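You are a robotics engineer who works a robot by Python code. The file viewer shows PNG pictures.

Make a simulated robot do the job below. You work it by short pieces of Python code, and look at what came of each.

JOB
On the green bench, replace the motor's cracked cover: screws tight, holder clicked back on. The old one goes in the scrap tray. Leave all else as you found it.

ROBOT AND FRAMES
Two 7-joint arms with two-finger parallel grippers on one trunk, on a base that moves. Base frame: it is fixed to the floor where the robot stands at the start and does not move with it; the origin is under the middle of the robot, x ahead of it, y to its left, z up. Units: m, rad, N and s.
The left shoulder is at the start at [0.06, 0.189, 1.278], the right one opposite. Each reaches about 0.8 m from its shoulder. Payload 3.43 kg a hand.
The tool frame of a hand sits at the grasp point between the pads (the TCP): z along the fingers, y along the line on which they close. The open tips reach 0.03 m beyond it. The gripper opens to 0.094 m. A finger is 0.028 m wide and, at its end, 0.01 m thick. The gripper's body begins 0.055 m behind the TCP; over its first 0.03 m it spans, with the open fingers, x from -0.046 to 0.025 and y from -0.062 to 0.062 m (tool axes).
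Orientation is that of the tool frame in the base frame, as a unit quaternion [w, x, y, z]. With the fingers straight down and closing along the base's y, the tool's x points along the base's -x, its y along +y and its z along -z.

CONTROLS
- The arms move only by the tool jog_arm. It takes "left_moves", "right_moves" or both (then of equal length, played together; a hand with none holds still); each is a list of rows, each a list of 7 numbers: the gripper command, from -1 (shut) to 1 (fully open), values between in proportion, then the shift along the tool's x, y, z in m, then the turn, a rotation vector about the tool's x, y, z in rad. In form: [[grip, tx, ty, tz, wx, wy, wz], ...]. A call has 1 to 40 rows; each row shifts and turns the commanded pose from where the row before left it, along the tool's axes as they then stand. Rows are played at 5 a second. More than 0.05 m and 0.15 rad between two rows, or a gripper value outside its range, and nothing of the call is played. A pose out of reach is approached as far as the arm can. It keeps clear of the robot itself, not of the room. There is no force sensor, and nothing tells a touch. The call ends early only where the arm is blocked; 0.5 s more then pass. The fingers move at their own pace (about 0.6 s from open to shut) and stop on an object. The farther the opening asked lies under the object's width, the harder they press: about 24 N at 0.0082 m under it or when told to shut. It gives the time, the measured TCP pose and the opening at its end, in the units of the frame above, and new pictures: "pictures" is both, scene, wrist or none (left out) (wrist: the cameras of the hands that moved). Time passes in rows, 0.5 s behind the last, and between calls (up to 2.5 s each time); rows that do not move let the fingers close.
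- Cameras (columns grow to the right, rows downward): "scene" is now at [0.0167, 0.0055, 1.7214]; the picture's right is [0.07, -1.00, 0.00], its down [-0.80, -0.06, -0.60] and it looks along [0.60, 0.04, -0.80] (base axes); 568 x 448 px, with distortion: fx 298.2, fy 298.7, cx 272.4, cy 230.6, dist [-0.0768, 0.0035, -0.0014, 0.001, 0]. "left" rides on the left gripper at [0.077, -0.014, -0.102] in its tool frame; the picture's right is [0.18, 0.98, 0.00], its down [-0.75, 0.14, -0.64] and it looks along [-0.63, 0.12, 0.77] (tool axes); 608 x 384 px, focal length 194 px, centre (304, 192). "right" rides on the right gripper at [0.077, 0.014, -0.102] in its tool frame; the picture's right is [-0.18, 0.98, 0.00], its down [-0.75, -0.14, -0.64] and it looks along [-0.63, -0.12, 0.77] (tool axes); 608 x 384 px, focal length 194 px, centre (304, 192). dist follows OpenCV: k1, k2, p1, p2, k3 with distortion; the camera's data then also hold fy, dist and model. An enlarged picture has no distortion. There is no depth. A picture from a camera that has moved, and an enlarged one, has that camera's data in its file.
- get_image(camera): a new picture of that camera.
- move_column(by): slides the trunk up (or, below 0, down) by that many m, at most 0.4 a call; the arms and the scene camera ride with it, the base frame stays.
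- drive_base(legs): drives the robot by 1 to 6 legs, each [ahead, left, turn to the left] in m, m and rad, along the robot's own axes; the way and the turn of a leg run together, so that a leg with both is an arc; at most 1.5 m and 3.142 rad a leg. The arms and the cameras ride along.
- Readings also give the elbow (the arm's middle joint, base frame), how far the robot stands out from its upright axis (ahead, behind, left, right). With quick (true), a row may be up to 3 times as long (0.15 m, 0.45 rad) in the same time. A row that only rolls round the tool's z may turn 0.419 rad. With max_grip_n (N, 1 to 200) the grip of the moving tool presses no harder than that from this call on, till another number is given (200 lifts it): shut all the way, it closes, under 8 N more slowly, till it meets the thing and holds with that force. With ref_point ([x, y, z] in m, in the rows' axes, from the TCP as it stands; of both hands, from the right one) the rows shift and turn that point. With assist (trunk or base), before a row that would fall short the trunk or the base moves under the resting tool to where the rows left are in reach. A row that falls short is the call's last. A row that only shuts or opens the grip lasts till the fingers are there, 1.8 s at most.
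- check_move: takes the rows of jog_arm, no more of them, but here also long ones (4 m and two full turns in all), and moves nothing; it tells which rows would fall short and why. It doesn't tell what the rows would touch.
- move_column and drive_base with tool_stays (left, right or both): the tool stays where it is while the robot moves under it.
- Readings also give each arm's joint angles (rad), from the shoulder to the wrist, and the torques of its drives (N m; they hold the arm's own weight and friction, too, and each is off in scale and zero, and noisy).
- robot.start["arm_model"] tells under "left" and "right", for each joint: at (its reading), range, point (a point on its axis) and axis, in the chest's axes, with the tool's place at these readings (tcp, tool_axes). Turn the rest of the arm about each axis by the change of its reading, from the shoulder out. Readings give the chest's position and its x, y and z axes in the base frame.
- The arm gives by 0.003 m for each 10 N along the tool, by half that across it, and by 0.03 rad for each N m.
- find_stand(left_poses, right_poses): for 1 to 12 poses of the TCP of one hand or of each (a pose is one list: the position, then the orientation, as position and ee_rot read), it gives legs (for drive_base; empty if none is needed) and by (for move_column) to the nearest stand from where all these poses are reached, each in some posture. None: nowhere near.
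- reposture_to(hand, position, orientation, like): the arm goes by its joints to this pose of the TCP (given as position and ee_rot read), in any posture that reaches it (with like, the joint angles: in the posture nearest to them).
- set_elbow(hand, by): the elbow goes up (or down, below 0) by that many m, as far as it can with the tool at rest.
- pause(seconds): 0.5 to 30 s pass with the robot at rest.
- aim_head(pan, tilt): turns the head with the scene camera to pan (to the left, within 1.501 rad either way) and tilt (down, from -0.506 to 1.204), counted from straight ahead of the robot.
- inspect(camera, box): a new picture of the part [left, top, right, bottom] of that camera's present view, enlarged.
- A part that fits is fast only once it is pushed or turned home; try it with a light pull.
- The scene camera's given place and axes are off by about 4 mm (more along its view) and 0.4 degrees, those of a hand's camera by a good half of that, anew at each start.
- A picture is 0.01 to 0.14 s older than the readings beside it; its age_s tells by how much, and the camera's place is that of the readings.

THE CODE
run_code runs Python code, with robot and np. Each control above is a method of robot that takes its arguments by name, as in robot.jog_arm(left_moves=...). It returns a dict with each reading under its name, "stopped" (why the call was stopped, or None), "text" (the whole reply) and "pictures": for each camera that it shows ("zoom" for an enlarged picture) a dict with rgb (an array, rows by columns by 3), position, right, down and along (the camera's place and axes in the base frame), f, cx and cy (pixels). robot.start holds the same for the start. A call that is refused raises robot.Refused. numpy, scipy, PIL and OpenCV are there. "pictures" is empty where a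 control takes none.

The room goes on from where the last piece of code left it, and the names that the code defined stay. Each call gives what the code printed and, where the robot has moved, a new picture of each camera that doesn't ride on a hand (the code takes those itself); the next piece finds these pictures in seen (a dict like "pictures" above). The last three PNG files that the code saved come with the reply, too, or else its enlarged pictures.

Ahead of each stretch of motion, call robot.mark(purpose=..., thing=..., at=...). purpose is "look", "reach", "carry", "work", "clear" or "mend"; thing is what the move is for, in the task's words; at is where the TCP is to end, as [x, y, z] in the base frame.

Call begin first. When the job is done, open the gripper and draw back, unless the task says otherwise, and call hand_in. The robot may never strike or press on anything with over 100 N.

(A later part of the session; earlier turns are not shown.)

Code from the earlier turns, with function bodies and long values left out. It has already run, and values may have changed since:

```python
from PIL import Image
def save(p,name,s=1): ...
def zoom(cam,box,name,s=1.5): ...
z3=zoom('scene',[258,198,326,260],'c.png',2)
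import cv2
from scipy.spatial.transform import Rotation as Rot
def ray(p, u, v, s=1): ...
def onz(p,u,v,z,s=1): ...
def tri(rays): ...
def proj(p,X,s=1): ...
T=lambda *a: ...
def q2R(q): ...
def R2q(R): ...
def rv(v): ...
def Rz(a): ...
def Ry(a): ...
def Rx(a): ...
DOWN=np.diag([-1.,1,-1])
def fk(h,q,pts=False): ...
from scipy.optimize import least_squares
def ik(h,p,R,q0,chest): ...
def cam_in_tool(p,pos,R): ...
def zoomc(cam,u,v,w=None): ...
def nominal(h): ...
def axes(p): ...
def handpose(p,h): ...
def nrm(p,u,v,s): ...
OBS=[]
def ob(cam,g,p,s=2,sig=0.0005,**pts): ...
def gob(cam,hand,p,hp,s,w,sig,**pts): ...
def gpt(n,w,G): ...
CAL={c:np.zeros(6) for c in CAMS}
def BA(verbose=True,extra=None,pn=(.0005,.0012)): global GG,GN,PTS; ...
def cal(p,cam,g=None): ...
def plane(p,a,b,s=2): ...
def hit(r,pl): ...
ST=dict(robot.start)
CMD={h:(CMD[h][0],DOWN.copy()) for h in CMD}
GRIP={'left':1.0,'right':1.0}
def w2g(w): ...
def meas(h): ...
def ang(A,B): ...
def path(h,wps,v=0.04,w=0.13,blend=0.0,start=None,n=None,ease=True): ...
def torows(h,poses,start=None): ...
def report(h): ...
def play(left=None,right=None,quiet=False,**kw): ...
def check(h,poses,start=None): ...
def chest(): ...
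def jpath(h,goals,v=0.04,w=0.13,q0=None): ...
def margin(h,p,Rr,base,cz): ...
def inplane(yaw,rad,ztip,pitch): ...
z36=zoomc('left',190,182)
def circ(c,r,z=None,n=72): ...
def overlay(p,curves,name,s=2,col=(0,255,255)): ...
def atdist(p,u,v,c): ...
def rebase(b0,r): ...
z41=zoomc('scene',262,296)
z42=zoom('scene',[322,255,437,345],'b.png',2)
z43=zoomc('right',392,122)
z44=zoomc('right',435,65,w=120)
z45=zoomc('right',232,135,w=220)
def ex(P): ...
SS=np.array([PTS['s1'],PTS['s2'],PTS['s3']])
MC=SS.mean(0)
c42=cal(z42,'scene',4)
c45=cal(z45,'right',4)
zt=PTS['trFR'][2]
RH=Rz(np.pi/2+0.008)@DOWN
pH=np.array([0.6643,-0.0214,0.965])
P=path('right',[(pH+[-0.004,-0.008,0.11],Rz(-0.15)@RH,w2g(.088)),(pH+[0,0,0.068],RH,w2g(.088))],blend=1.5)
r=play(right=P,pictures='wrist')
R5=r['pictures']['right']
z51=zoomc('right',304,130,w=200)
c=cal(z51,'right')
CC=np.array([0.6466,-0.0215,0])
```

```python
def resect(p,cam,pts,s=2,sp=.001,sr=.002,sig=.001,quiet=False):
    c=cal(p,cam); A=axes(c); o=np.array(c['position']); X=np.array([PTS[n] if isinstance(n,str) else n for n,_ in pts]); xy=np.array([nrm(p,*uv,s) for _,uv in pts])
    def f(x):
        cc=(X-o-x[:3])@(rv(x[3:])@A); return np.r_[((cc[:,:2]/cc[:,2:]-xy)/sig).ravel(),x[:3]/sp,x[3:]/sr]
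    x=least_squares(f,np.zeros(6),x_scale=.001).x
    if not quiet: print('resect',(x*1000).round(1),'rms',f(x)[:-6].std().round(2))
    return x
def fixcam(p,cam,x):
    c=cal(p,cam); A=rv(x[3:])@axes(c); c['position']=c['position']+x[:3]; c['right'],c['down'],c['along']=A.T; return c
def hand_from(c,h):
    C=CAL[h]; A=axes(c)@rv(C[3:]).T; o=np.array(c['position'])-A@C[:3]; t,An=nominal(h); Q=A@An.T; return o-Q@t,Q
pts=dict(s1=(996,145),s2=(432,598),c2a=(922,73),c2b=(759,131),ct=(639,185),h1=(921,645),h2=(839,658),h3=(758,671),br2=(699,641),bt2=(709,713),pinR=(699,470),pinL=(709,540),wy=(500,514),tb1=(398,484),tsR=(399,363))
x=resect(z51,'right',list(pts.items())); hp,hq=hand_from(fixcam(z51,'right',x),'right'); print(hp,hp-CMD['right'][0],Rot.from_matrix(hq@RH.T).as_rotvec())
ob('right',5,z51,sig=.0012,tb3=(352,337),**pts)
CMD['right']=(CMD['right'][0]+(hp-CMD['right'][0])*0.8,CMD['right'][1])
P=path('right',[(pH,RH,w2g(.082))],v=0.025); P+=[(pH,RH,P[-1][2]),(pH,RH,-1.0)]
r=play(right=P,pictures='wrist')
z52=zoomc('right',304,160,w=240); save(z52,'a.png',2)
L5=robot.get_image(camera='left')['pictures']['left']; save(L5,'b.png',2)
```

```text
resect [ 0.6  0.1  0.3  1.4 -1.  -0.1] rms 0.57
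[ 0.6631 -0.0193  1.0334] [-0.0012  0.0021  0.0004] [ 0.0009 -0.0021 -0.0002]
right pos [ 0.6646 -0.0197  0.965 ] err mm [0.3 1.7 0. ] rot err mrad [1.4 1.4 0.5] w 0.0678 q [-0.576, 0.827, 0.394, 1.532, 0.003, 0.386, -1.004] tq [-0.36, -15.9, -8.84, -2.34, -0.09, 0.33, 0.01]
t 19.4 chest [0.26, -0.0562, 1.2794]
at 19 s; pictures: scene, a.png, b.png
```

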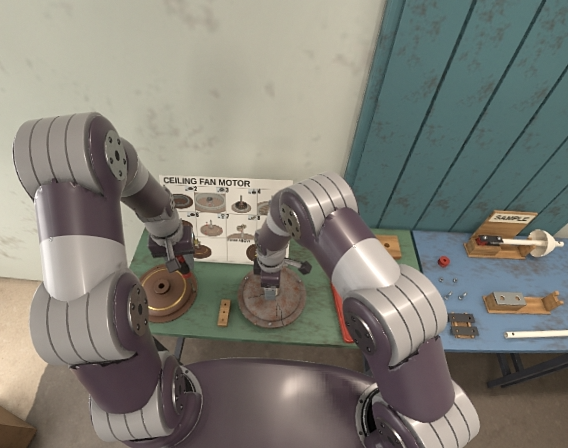

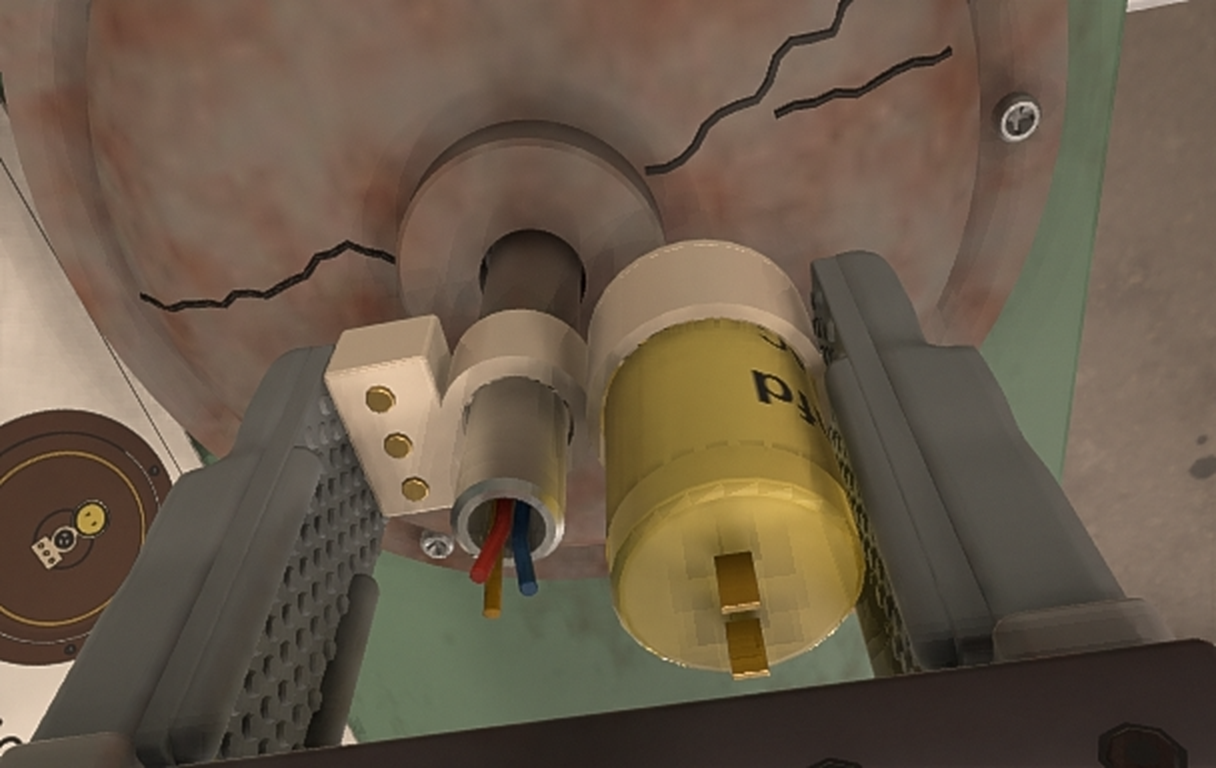

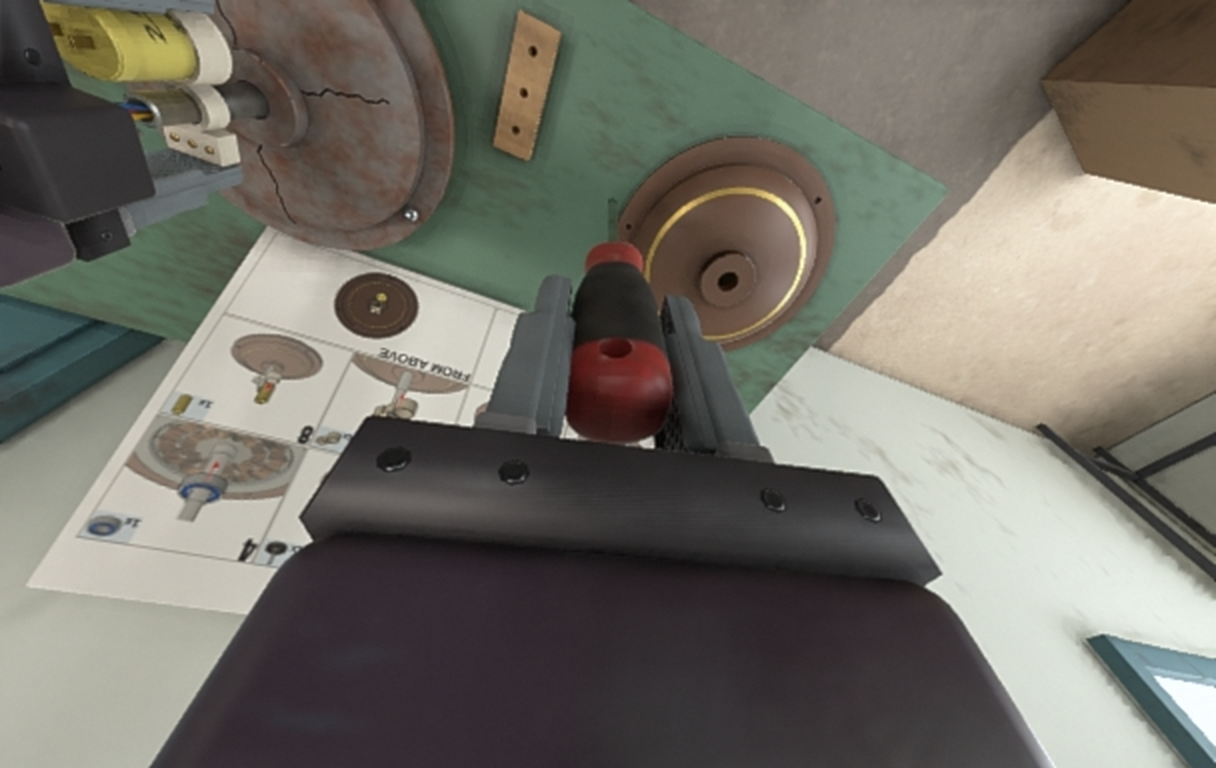

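```python
pts=dict(s1=(1019,120),s2=(436,546),c2a=(950,51),c2b=(776,114),ct=(646,171))
x=resect(z52,'right',list(pts.items())); HP0=hand_from(fixcam(z52,'right',x),'right'); print(HP0[0])
zref_holder=zoomc('right',290,165); zrefL=zoomc('left',100,50)
robot.mark(purpose='work',thing='holder',at=list(pH+[0,0,0.065]))
P=[(pH+[0,0,dz],RH,-1.0) for dz in (0.002,0.005,0.008,0.011,0.014)]
r=play(right=P,pictures='wrist')
save(zoomc('right',304,160,w=240),'a.png',2); save(zrefL,'b.png',2); save(zoomc('left',100,50),'c.png',2)
```

```text
resect [ 0.9  1.2  0.7  1.7 -0.6  1.1] rms 0.33
[ 0.6641 -0.0199  0.966 ]
right pos [ 0.6643 -0.021   0.9791] err mm [0.  0.4 0.1] rot err mrad [1.4 4.2 0.5] w 0.0678 q [-0.571, 0.791, 0.389, 1.553, 0.007, 0.41, -1.012] tq [0.36, -14.55, -9.08, -2.88, -0.12, 0.31, 0.02]
t 20.7 chest [0.2596, -0.0563, 1.2794]
at 21 s; pictures: scene, a.png, b.png, c.png
```

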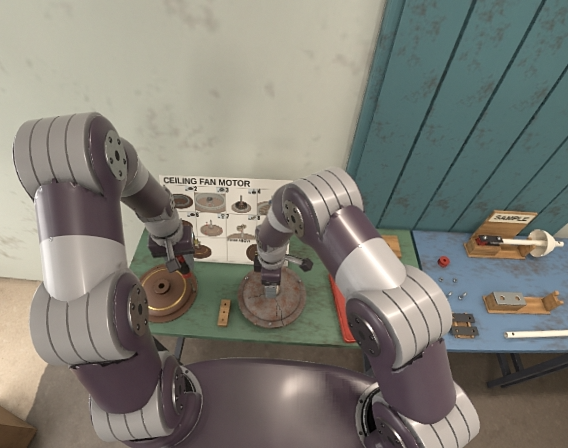

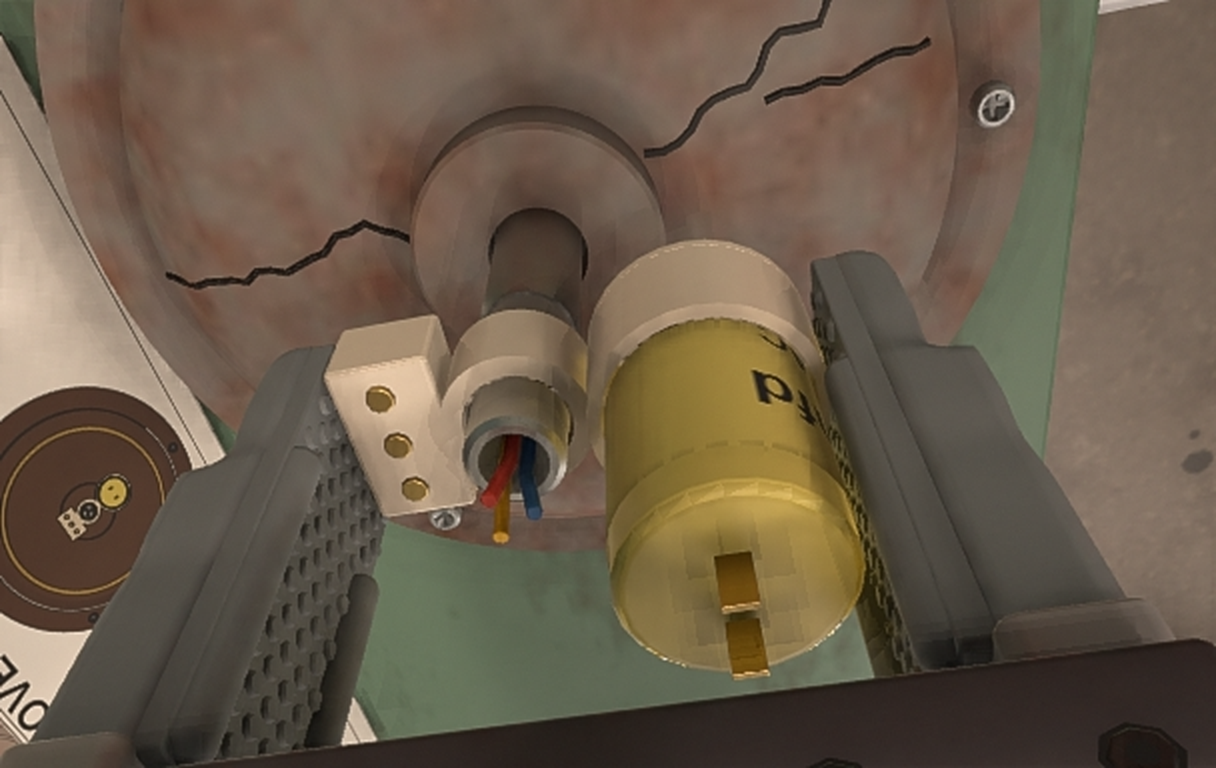

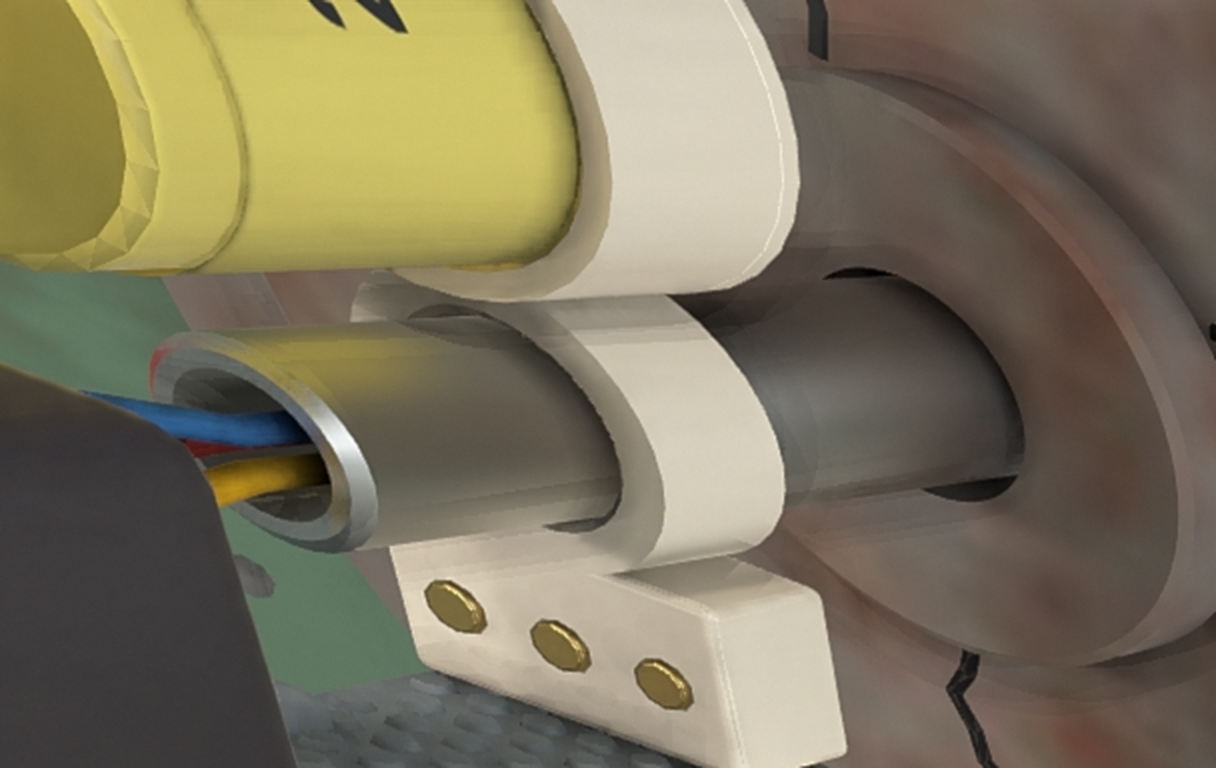

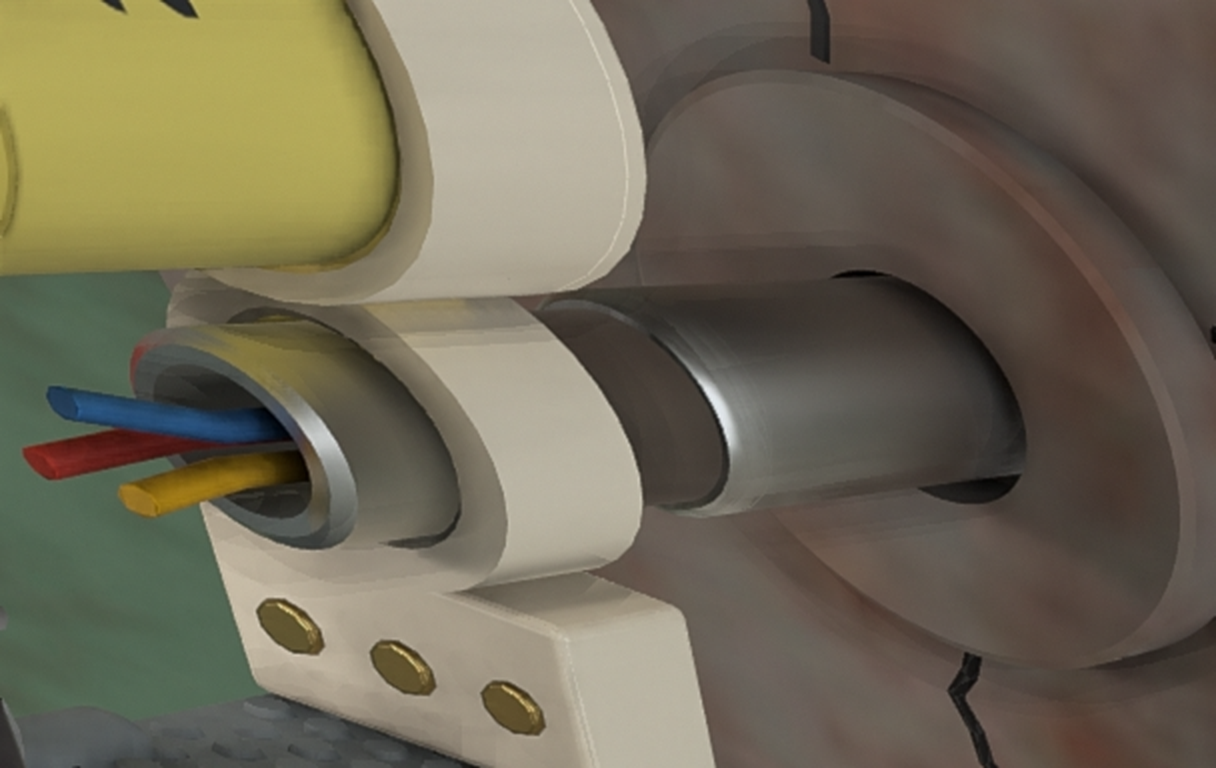

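```python
pB=np.array([0.606,-0.170,0.8538])
robot.mark(purpose='carry',thing='holder',at=list(pB))
P=[(pH+[0,0,dz],RH,-1.0) for dz in (0.024,0.038,0.054)]
P+=path('right',[(pH+[0,0,0.074],RH,None),(np.array([0.612,-0.155,1.02]),RH,None),(pB+[0,0,0.09],RH,None),(pB+[0,0,0.012],RH,None)],start=(P[-1][0],RH),blend=0.6,v=0.035)
P+=[(pB+[0,0,0.004],RH,-1.0),(pB,RH,-1.0)]
for p,Q,g in P: print(p)
check('right',P)
r=play(right=P,pictures='wrist')
save(zoomc('right',304,160,w=240),'a.png',2)
save(zoomc('scene',*proj(cal(robot.get_image(camera='scene')['pictures']['scene'],'scene'),[pB])[0]),'b.png',2)
```

```text
[ 0.6643 -0.0214  0.989 ]
[ 0.6643 -0.0214  1.003 ]
[ 0.6643 -0.0214  1.019 ]
[ 0.6635 -0.0234  1.032 ]
[ 0.6544 -0.0468  1.0354]
[ 0.6427 -0.0765  1.0312]
[ 0.6311 -0.1063  1.0269]
[ 0.6194 -0.1361  1.0227]
[ 0.6114 -0.1564  1.0076]
[ 0.6086 -0.1634  0.9772]
[ 0.6065 -0.1687  0.9458]
[ 0.606  -0.17    0.9139]
[ 0.606  -0.17    0.8818]
[ 0.606  -0.17    0.8658]
[ 0.606  -0.17    0.8578]
[ 0.606  -0.17    0.8538]
every row is in reach
right pos [ 0.6052 -0.17    0.8536] err mm [-0.8  0.  -0.2] rot err mrad [ 1.4  4.2 -2.3] w 0.0678 q [-0.255, 0.976, 0.602, 1.667, -0.017, -0.101, -1.306] tq [-0.16, -13.19, -6.5, -0.74, -0.06, 0.09, 0.02]
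t 24.4 chest [0.2583, -0.0571, 1.2792]
at 24 s; pictures: scene, a.png, b.png
```

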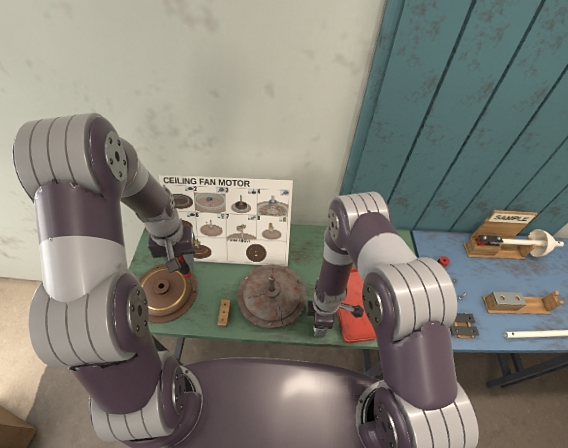

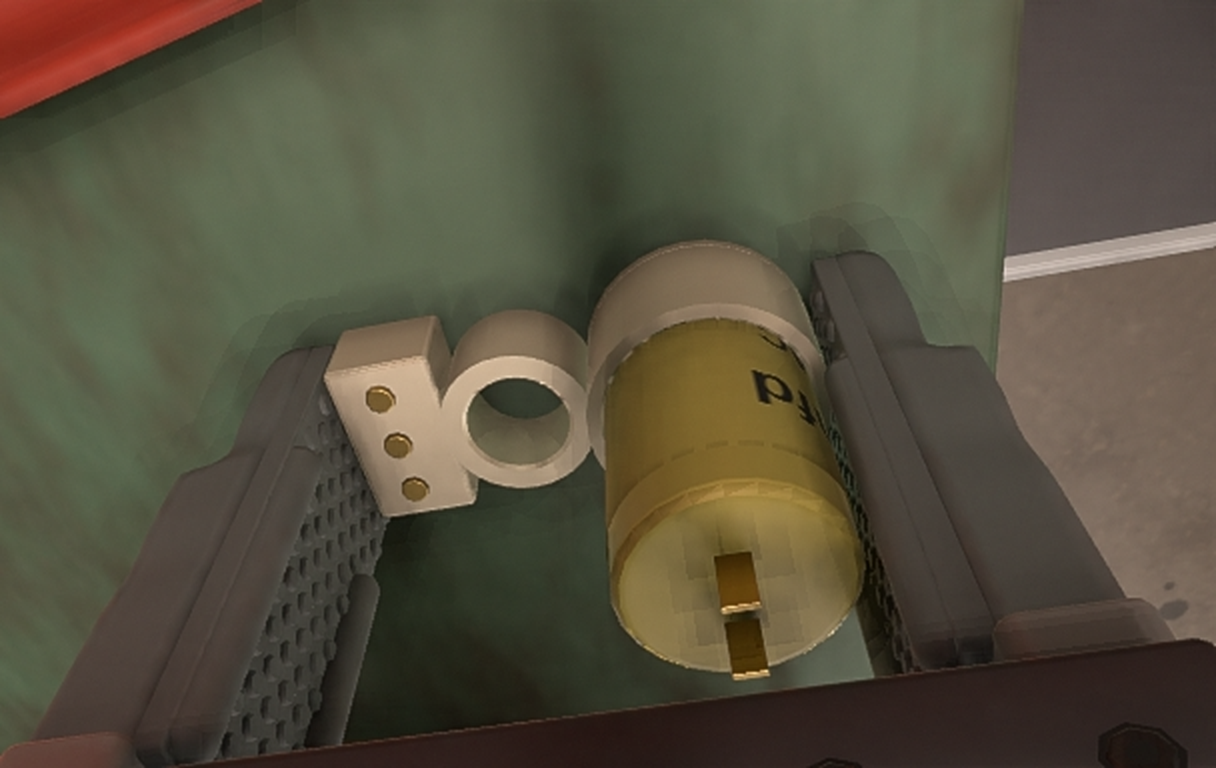

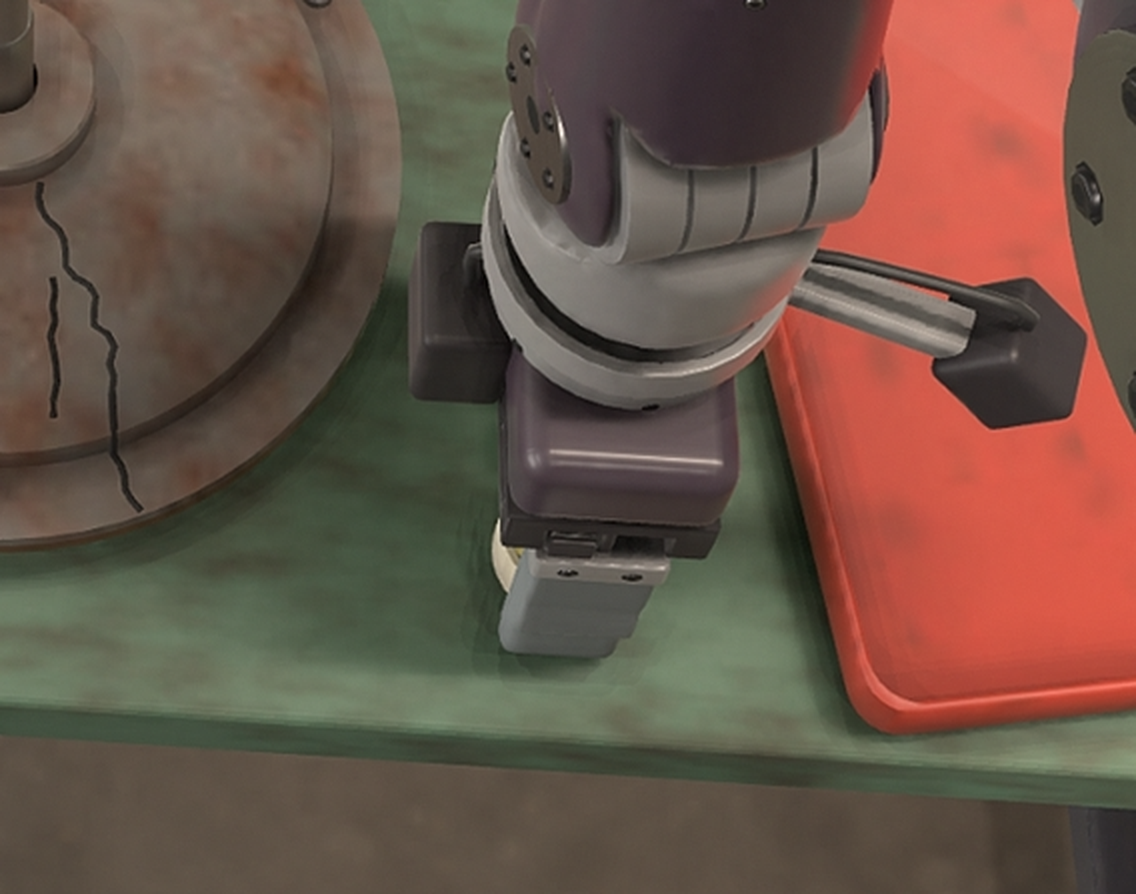

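```python
qR=np.array(ST['right_joint angles'])
for az,tilt,p in [(90,38,(0.68,-0.255,1.055)),(75,35,(0.62,-0.25,1.04)),(75,30,(0.62,-0.24,1.03)),(65,35,(0.58,-0.24,1.04)),(80,30,(0.63,-0.24,1.02))]:
    Q=Rz(np.radians(az))@Ry(-np.radians(tilt))@DOWN
    q,e=ik('right',np.array(p),Q,np.array([-.1,.5,.5,1.7,1.,.6,-2.]),chest()); q2,e2=ik('right',np.array(p),Q,np.array([-.1,.5,.5,1.7,-1.,-.6,-0.]),chest())
    t,A=nominal('right'); cp=dict(position=np.array(p)+Q@t,f=193.9,cx=304,cy=192); cp['right'],cp['down'],cp['along']=(Q@A).T
    print(az,tilt,q.round(2),round(e,3),q2.round(2),round(e2,3),'cam',cp['position'].round(3)); print(proj(cp,[PTS[k] for k in('s1','s2','s3','h1','h3')]).round().tolist())
```

```text
90 38 [ 0.36  0.58  0.54  1.6   0.84  0.89 -2.63] 0.0 [ 0.36  0.68  0.36  1.72 -2.28 -0.86  0.48] 0.0 cam [ 0.666 -0.378  1.088]
[[362.0, 112.0], [297.0, 144.0], [278.0, 99.0], [348.0, 135.0], [330.0, 139.0]]
75 35 [ 0.41  0.3   0.85  1.78  1.15  0.67 -2.8 ] 0.0 [ 0.41  0.55  0.44  2.05 -1.86 -0.63  0.17] 0.0 cam [ 0.575 -0.364  1.079]
[[364.0, 120.0], [310.0, 157.0], [273.0, 122.0], [365.0, 142.0], [346.0, 147.0]]
75 30 [ 0.32  0.26  0.9   1.77  1.16  0.57 -2.74] 0.0 [ 0.32  0.55  0.43  2.08 -1.77 -0.53  0.16] 0.0 cam [ 0.576 -0.35   1.08 ]
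[[365.0, 134.0], [311.0, 172.0], [273.0, 136.0], [366.0, 157.0], [347.0, 163.0]]
65 35 [ 0.44  0.03  1.12  1.85  1.37  0.62 -2.9 ] 0.0 [ 0.44  0.42  0.59  2.19 -1.49 -0.61 -0.1 ] 0.0 cam [ 0.516 -0.344  1.079]
[[362.0, 116.0], [316.0, 157.0], [270.0, 129.0], [373.0, 137.0], [354.0, 144.0]]
80 30 [ 0.31  0.36  0.84  1.72  1.09  0.59 -2.74] 0.0 [ 0.31  0.62  0.41  2.   -1.89 -0.55  0.22] 0.0 cam [ 0.595 -0.353  1.07 ]
[[361.0, 141.0], [304.0, 176.0], [270.0, 138.0], [359.0, 163.0], [340.0, 168.0]]
at 24 s; pictures: none, as the robot has not moved
```

```python
pV=np.array([0.625,-0.25,1.04]); RV=Rz(np.radians(86))@Ry(-np.radians(35))@DOWN
t,A=nominal('right'); cp=dict(position=pV+RV@t,f=193.9,cx=304,cy=192); cp['right'],cp['down'],cp['along']=(RV@A).T
print(proj(cp,[PTS[k] for k in('s1','s2','s3','h1','h3')]).round().tolist())
g=w2g(0.088); GRIP['right']=g
P=[(pB,RH,g)]+path('right',[(pB+[0,0,0.085],RH,1.0),(pB+[0.005,-0.015,0.15],RH,1.0),(pV,RV,1.0)],blend=0.8,v=0.035)
txt=robot.check_move(right_moves=torows('right',P))['text']; print(txt)
if 'every row' in txt:
    robot.mark(purpose='clear',thing='holder',at=list(pV))
    r=play(right=P,pictures='wrist'); R6=r['pictures']['right']; save(R6,'a.png',2)
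    z61=zoomc('right',310,130,w=130); save(z61,'b.png',2)
    z62=zoomc('scene',285,300,w=110); save(z62,'c.png',2)
```

```text
[[344.0, 128.0], [287.0, 159.0], [256.0, 120.0], [339.0, 149.0], [321.0, 153.0]]
every row is in reach
right pos [ 0.626  -0.2508  1.0416] err mm [ 1.  -0.8  1.6] rot err mrad [3.1 1.5 3.6] w 0.0938 q [0.387, 0.257, 0.979, 1.576, 0.901, 0.773, -2.69] tq [0.15, -10.99, -8.55, -2.19, 0.18, 0.62, 0.0]
t 28.1 chest [0.2584, -0.0578, 1.2806]
at 28 s; pictures: scene, a.png, b.png, c.png
```

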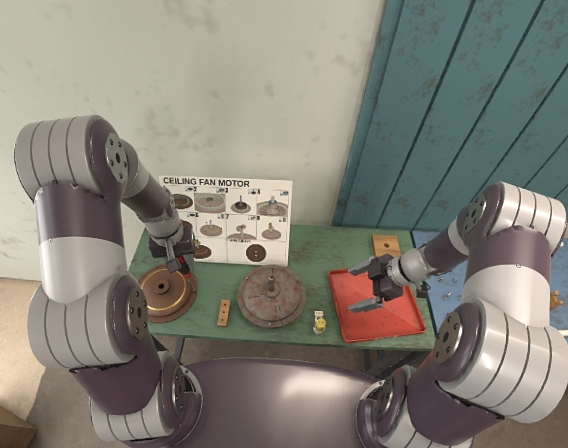

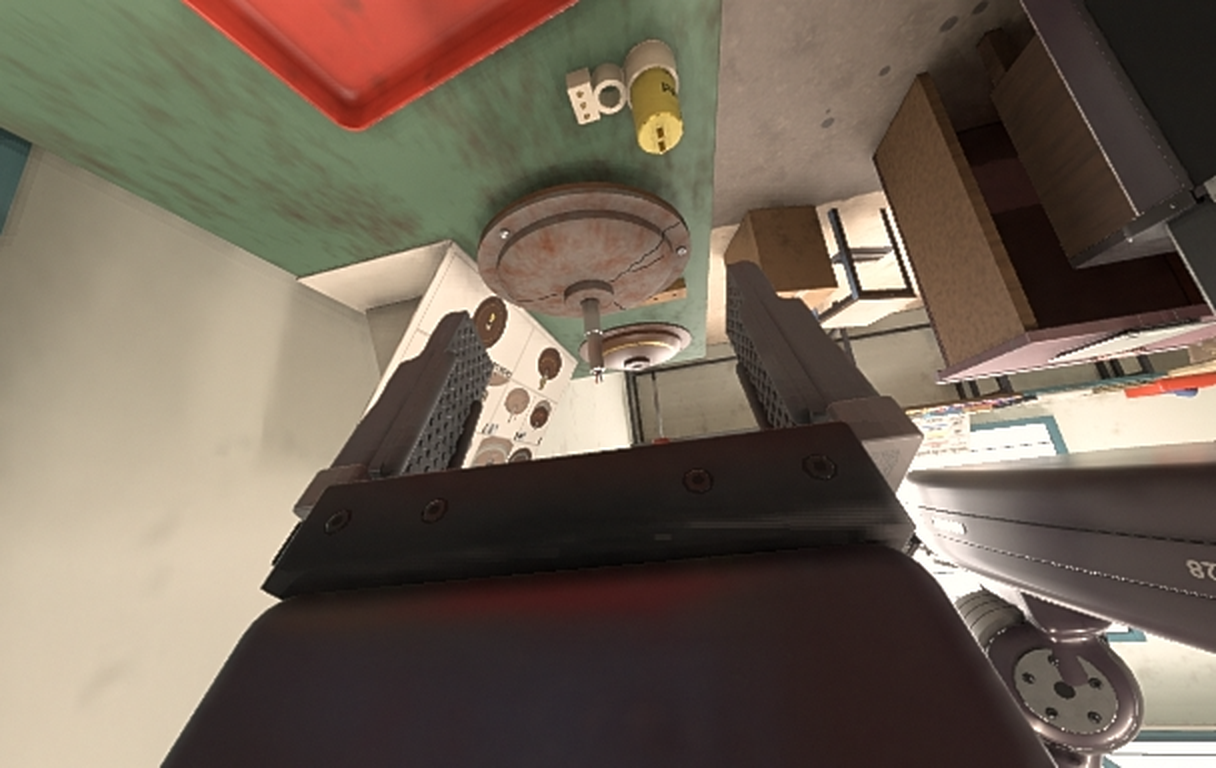

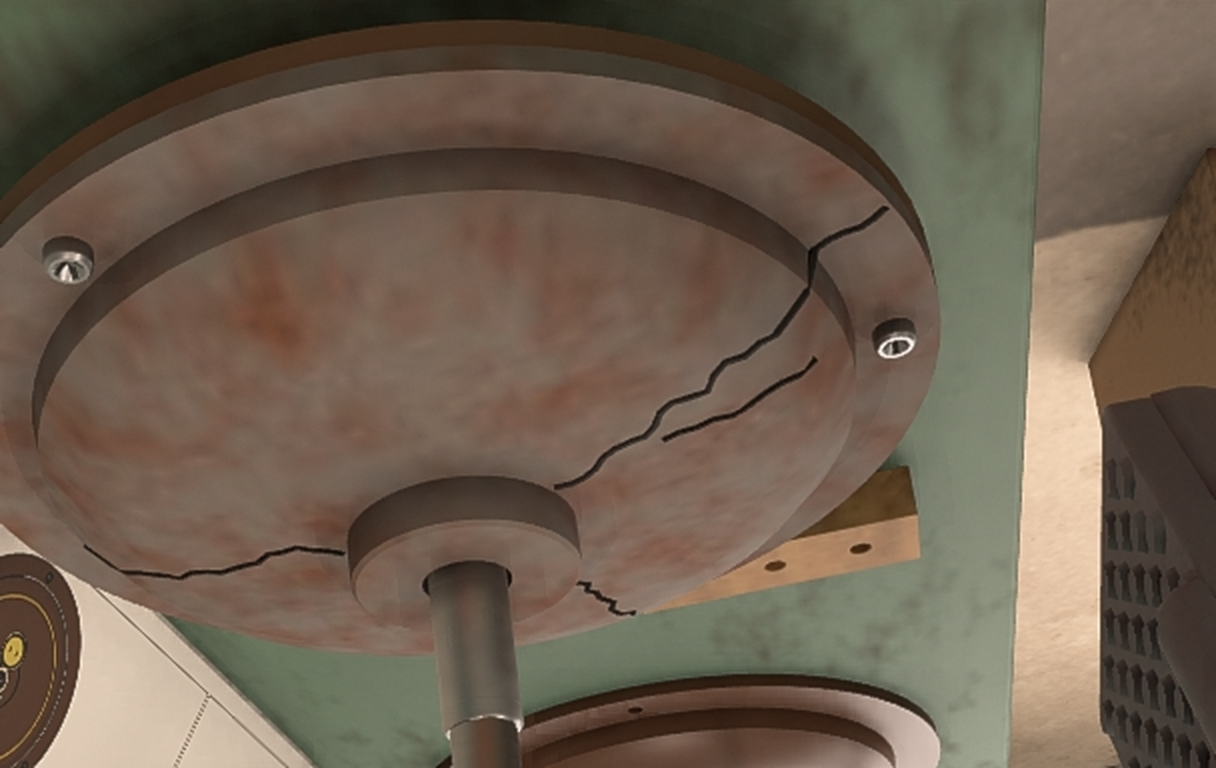

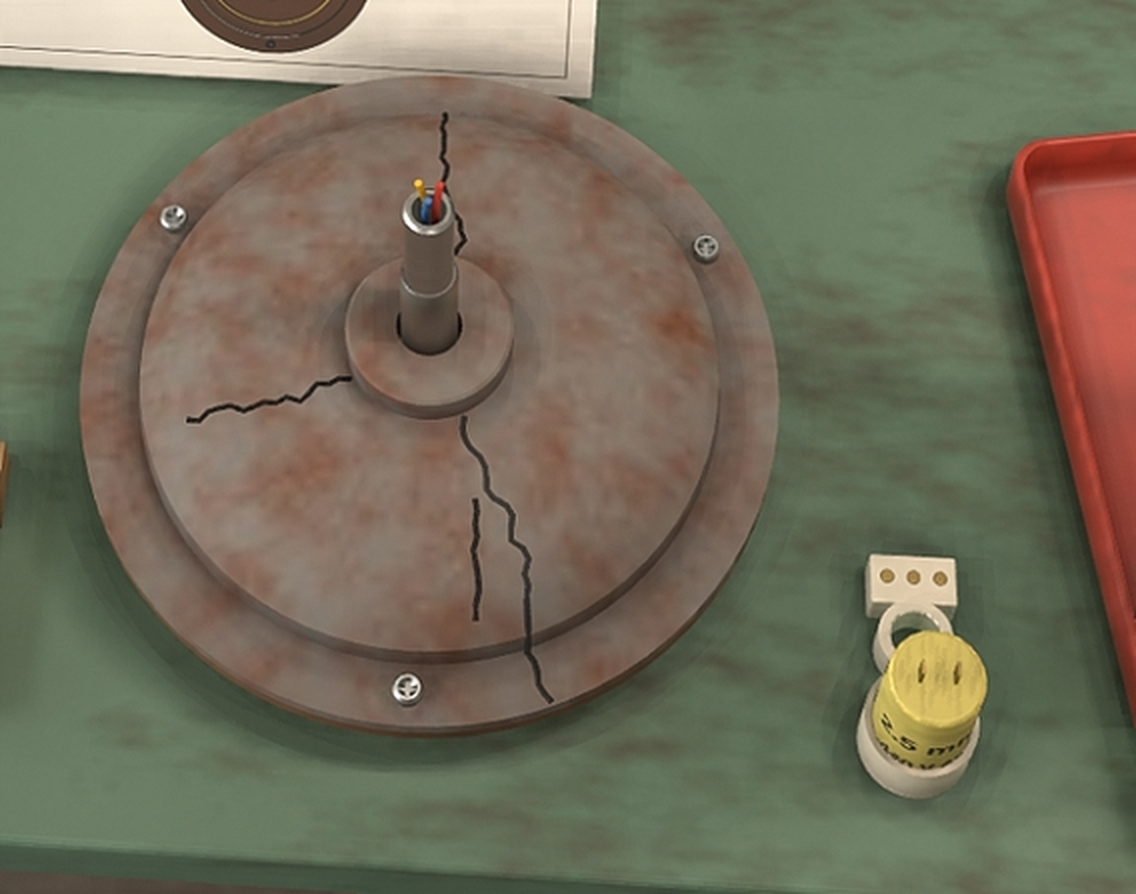

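```python
def rect(c,ctr,half=0.007,n=300,z=None):
    # top view: up = +x, left = +y
    a=np.linspace(half,-half,n); X,Y=np.meshgrid(a,a,indexing='ij')
    P=np.stack([ctr[0]+X.ravel(),ctr[1]+Y.ravel(),np.full(n*n,ctr[2] if z is None else z)],1)
    uv=proj(c,P).astype(np.float32)
    return cv2.remap(c['rgb'],uv[:,0].reshape(n,n),uv[:,1].reshape(n,n),cv2.INTER_CUBIC)
def sheet(ims,name,cols=4,cross=True):
    ims=[np.ascontiguousarray(i).copy() for i in ims]
    for i in ims:
        if cross:
            h,w=i.shape[:2]; i[h//2,:12]=i[h//2,-12:]=i[:12,w//2]=i[-12:,w//2]=(0,255,255)
    while len(ims)%cols: ims.append(np.zeros_like(ims[0]))
    Image.fromarray(np.vstack([np.hstack(ims[i:i+cols]) for i in range(0,len(ims),cols)])).save(name)
BA(verbose=False,extra=ex)
ims=[]
for k,lst in (('s1',[(z41,'scene',4),(z44,'right',4),(z51,'right',5)]),('s2',[(z41,'scene',4),(z36,'left',3),(z51,'right',5)]),('s3',[(z41,'scene',4),(z43,'right',4),(R5,'right',5)])):
    for p,cam,g in lst: ims.append(rect(cal(p,cam,g),PTS[k]))
sheet(ims,'a.png',3)
zt=zoomc('left',307,108); a=zt['rgb'][130:250,250:370].astype(float); a=(a-a.min())/(a.max()-a.min())*255
Image.fromarray(a.astype(np.uint8)).resize((840,840),Image.BICUBIC).save('b.png')
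```

```text
at 28 s; pictures: a.png, b.png
```

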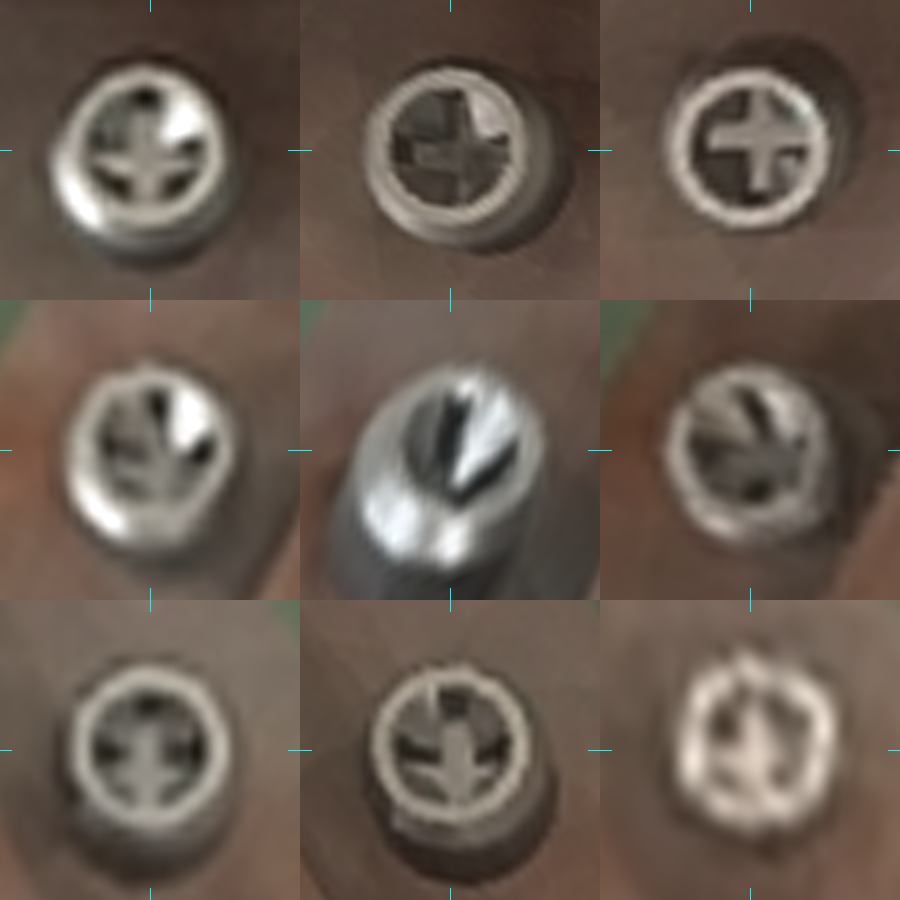

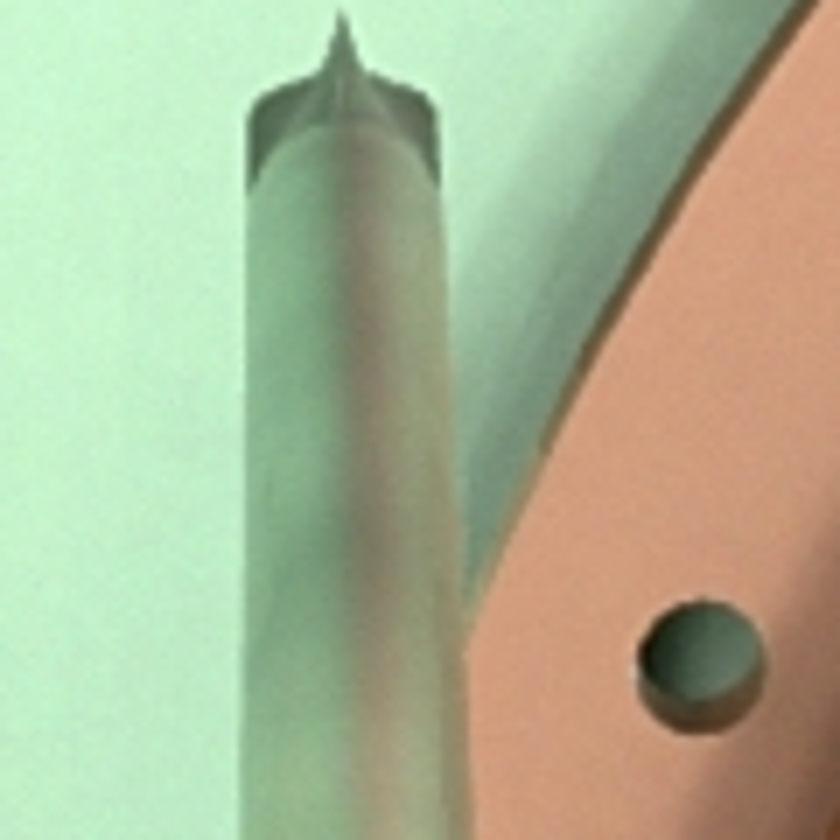

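```python
TIP=np.array([0.0066,0.0006,0.1746])
def RP(psi): return Rz(psi)@DOWN
PSI=0.215
def dpose(tip,psi): Q=RP(psi); return (np.array(tip,float)-Q@TIP,Q,-1.0)
def tipcmd(): return CMD['left'][0]+CMD['left'][1]@TIP
def dpath(wps,psi1,v=0.035,w=0.3,blend=0.6,rot=(0,1),ease=True):
    # tip through waypoints while the roll goes from PSI to psi1 over the part 'rot' of the way
    pts=[tipcmd()]+[np.array(x,float) for x in wps]; seg=[np.linalg.norm(b-a) for a,b in zip(pts,pts[1:])]; S=np.r_[0,np.cumsum(seg)]+np.arange(len(pts))*1e-9
    n=int(np.ceil(max(S[-1]/v,abs(psi1-PSI)/w/(rot[1]-rot[0]))))+ (1 if ease else 0); n=max(n,1)
    wt=np.ones(n)
    if ease and n>=4: wt[0]=wt[-1]=.5
    ts=np.cumsum(wt)/wt.sum(); f=lambda s:np.array([np.interp(s,S,[p[i] for p in pts]) for i in range(3)]); out=[]
    for t in ts:
        s=t*S[-1]; m=min(blend*S[-1]/n,s,S[-1]-s); tip=np.mean([f(s+k*m) for k in np.linspace(-1,1,7)],0)
        out.append(dpose(tip,PSI+(psi1-PSI)*np.clip((t-rot[0])/(rot[1]-rot[0]),0,1)))
    return out
def tipmeas(): p,Q=meas('left'); return p+Q@TIP
print(tipcmd(),tipmeas())
s1=PTS['s1'].copy(); psi1=-3.34
P=dpath([s1+[0.01,0.04,0.045],s1+[0,0,0.010]],psi1,rot=(0,0.92)); print(len(P))
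print(robot.check_move(left_moves=torows('left',P))['text'])
robot.mark(purpose='reach',thing='screw',at=list(P[-1][0]))
r=play(left=P,quick=True); PSI=psi1; print(tipcmd(),tipmeas())
def look3(X,name='a.png',up=2,half=(150,105),save_=True):
    out={}; ims=[]
    for cam in ('left','right','scene'):
        f=robot.get_image(camera=cam)['pictures'][cam]; u=proj(cal(f,cam),[X])[0]
        z=zoomc(cam,*u); u=proj(cal(z,cam),[X])[0]; H,W=z['rgb'].shape[:2]
        hx,hy=(half[0]//2,half[1]//2); 
        l=int(np.clip(u[0]-hx,0,W-2*hx)); t=int(np.clip(u[1]-hy,0,H-2*hy))
        c=dict(z); c['rgb']=z['rgb'][t:t+2*hy,l:l+2*hx]; c['cx']=z['cx']-l; c['cy']=z['cy']-t; out[cam]=c; out[cam+'_full']=z
        ims.append(cv2.resize(c['rgb'],None,fx=4,fy=4,interpolation=cv2.INTER_CUBIC))
    Image.fromarray(np.vstack([np.hstack(ims[:2]),np.hstack([ims[2],np.zeros_like(ims[2])])])).save(name); return out
V=look3(s1+[0,0,0.005])
save(V['left_full'],'b.png',2)
```

```text
[0.638  0.2015 0.9144] [0.6358 0.2021 0.9154]
14
every row is in reach
left pos [ 0.5698 -0.0191  1.0505] err mm [-0.5  1.5  0.5] rot err mrad [0.  0.  2.1] w 0.0333 q [-0.538, 0.318, 0.538, 2.037, 0.002, 0.248, -2.803] tq [-0.51, -14.75, -5.96, -1.89, -0.26, 0.15, -0.07]
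t 31.9 chest [0.2581, -0.0595, 1.2805]
[ 0.5767 -0.0225  0.8754] [ 0.5762 -0.021   0.8759]
at 32 s; pictures: scene, a.png, b.png
```

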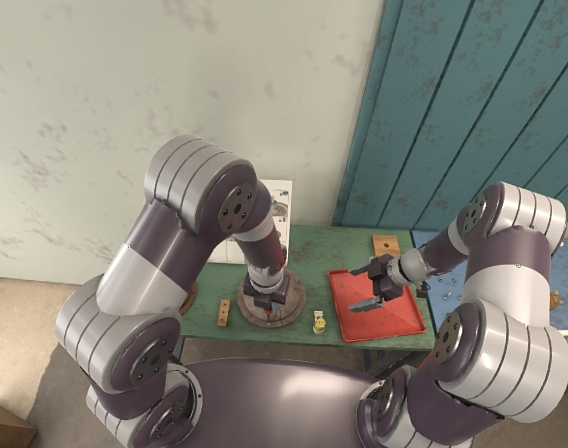

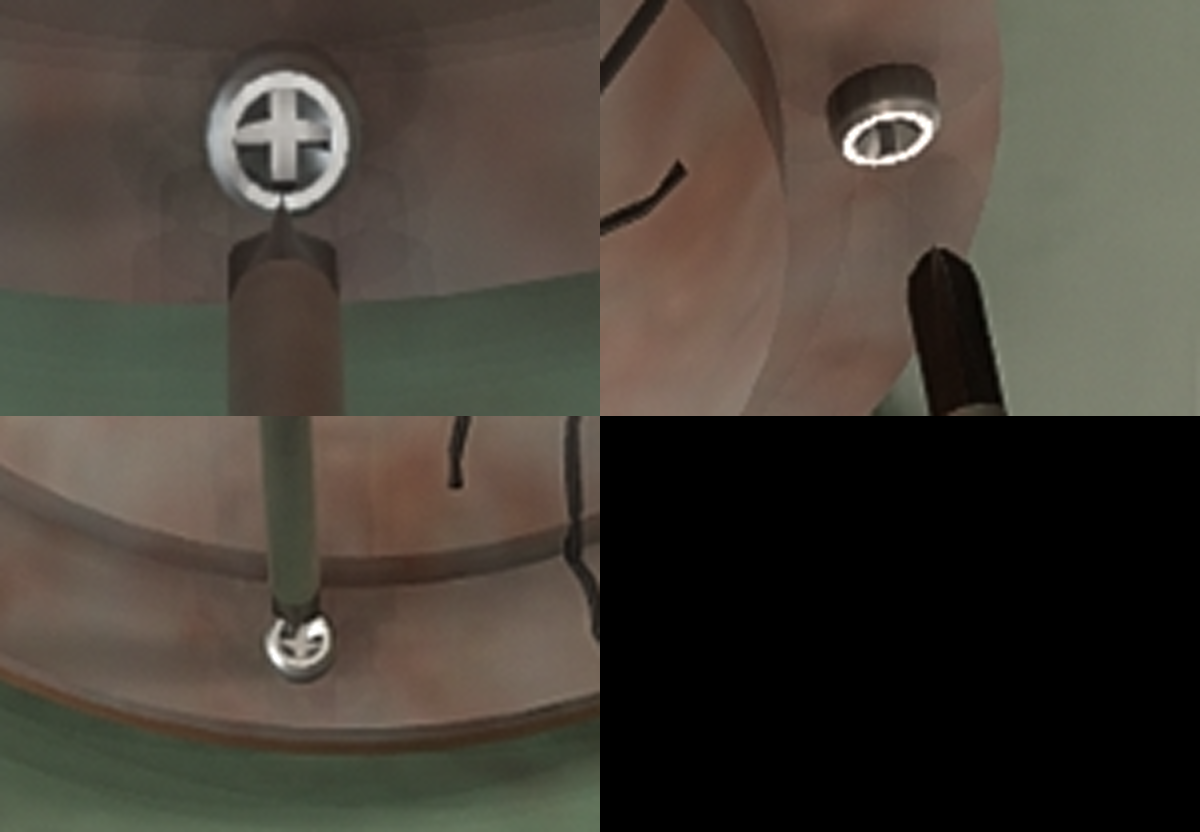

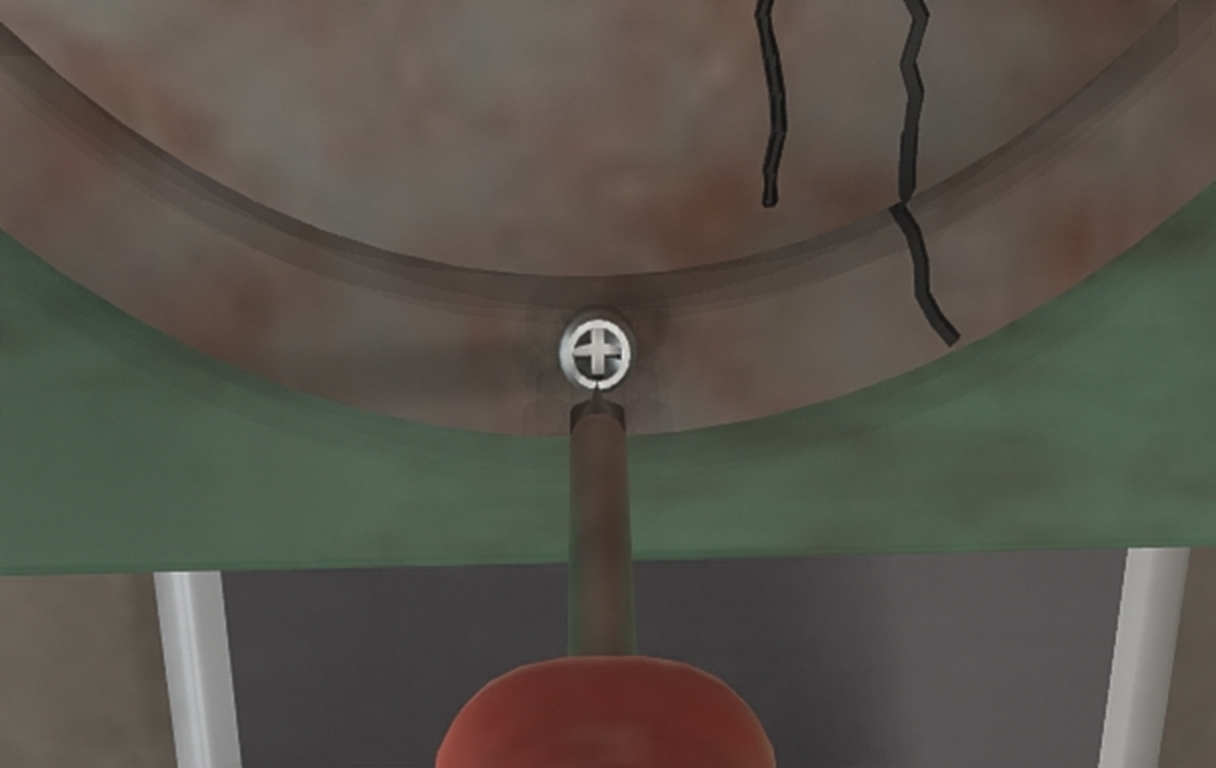

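```python
def tri3(V,l=None,r=None,s=None):
    rs=[]
    if l is not None: rs.append(ray(cal(V['left'],'left'),l[0],l[1],4))
    if r is not None: rs.append(ray(cal(V['right'],'right'),r[0]-600,r[1],4))
    if s is not None: rs.append(ray(cal(V['scene'],'scene'),s[0],s[1]-416,4))
    return tri(rs)
a=tri3(V,(284,139),(888,138),(299,645)); b=tri3(V,(283,233),(938,253),(297,625)); print(a,b,(b[0]-a[0])*1000)
hp,hq=handpose(V['left'],'left'); print(hq.T@(b[0]-hp), hq.T@(tri3(V,(283,233),(938,253))[0]-hp))
```

```text
(array([ 0.5776, -0.0216,  0.8625]), array([0.0011, 0.001 , 0.0003])) (array([ 0.5756, -0.0215,  0.8741]), array([0.001 , 0.0012, 0.0004])) [-2.0019  0.0567 11.5622]
[0.0056 0.0009 0.1766] [0.0053 0.0006 0.177 ]
at 32 s; pictures: none, as the robot has not moved
```

```python
t0=tipcmd(); top=t0-(b[0]-a[0]); print(top)
P=[dpose(top+[0,0,dz],PSI) for dz in (0.006,0.002,-0.001,-0.003)]
r=play(left=P); print(tipcmd(),tipmeas())
V=look3(s1+[0,0,0.002])
```

```text
[ 0.5787 -0.0225  0.8639]
left pos [ 0.5713 -0.0204  1.0366] err mm [-1.   0.3  1.1] rot err mrad [-2.2 -1.8  2.1] w 0.0336 q [-0.538, 0.375, 0.538, 2.026, 0.003, 0.199, -2.805] tq [-0.52, -13.55, -5.03, -1.87, -0.22, 0.16, -0.04]
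t 33.2 chest [0.259, -0.0589, 1.2832]
[ 0.5787 -0.0225  0.8609] [ 0.578  -0.0227  0.862 ]
at 33 s; pictures: scene, a.png
```

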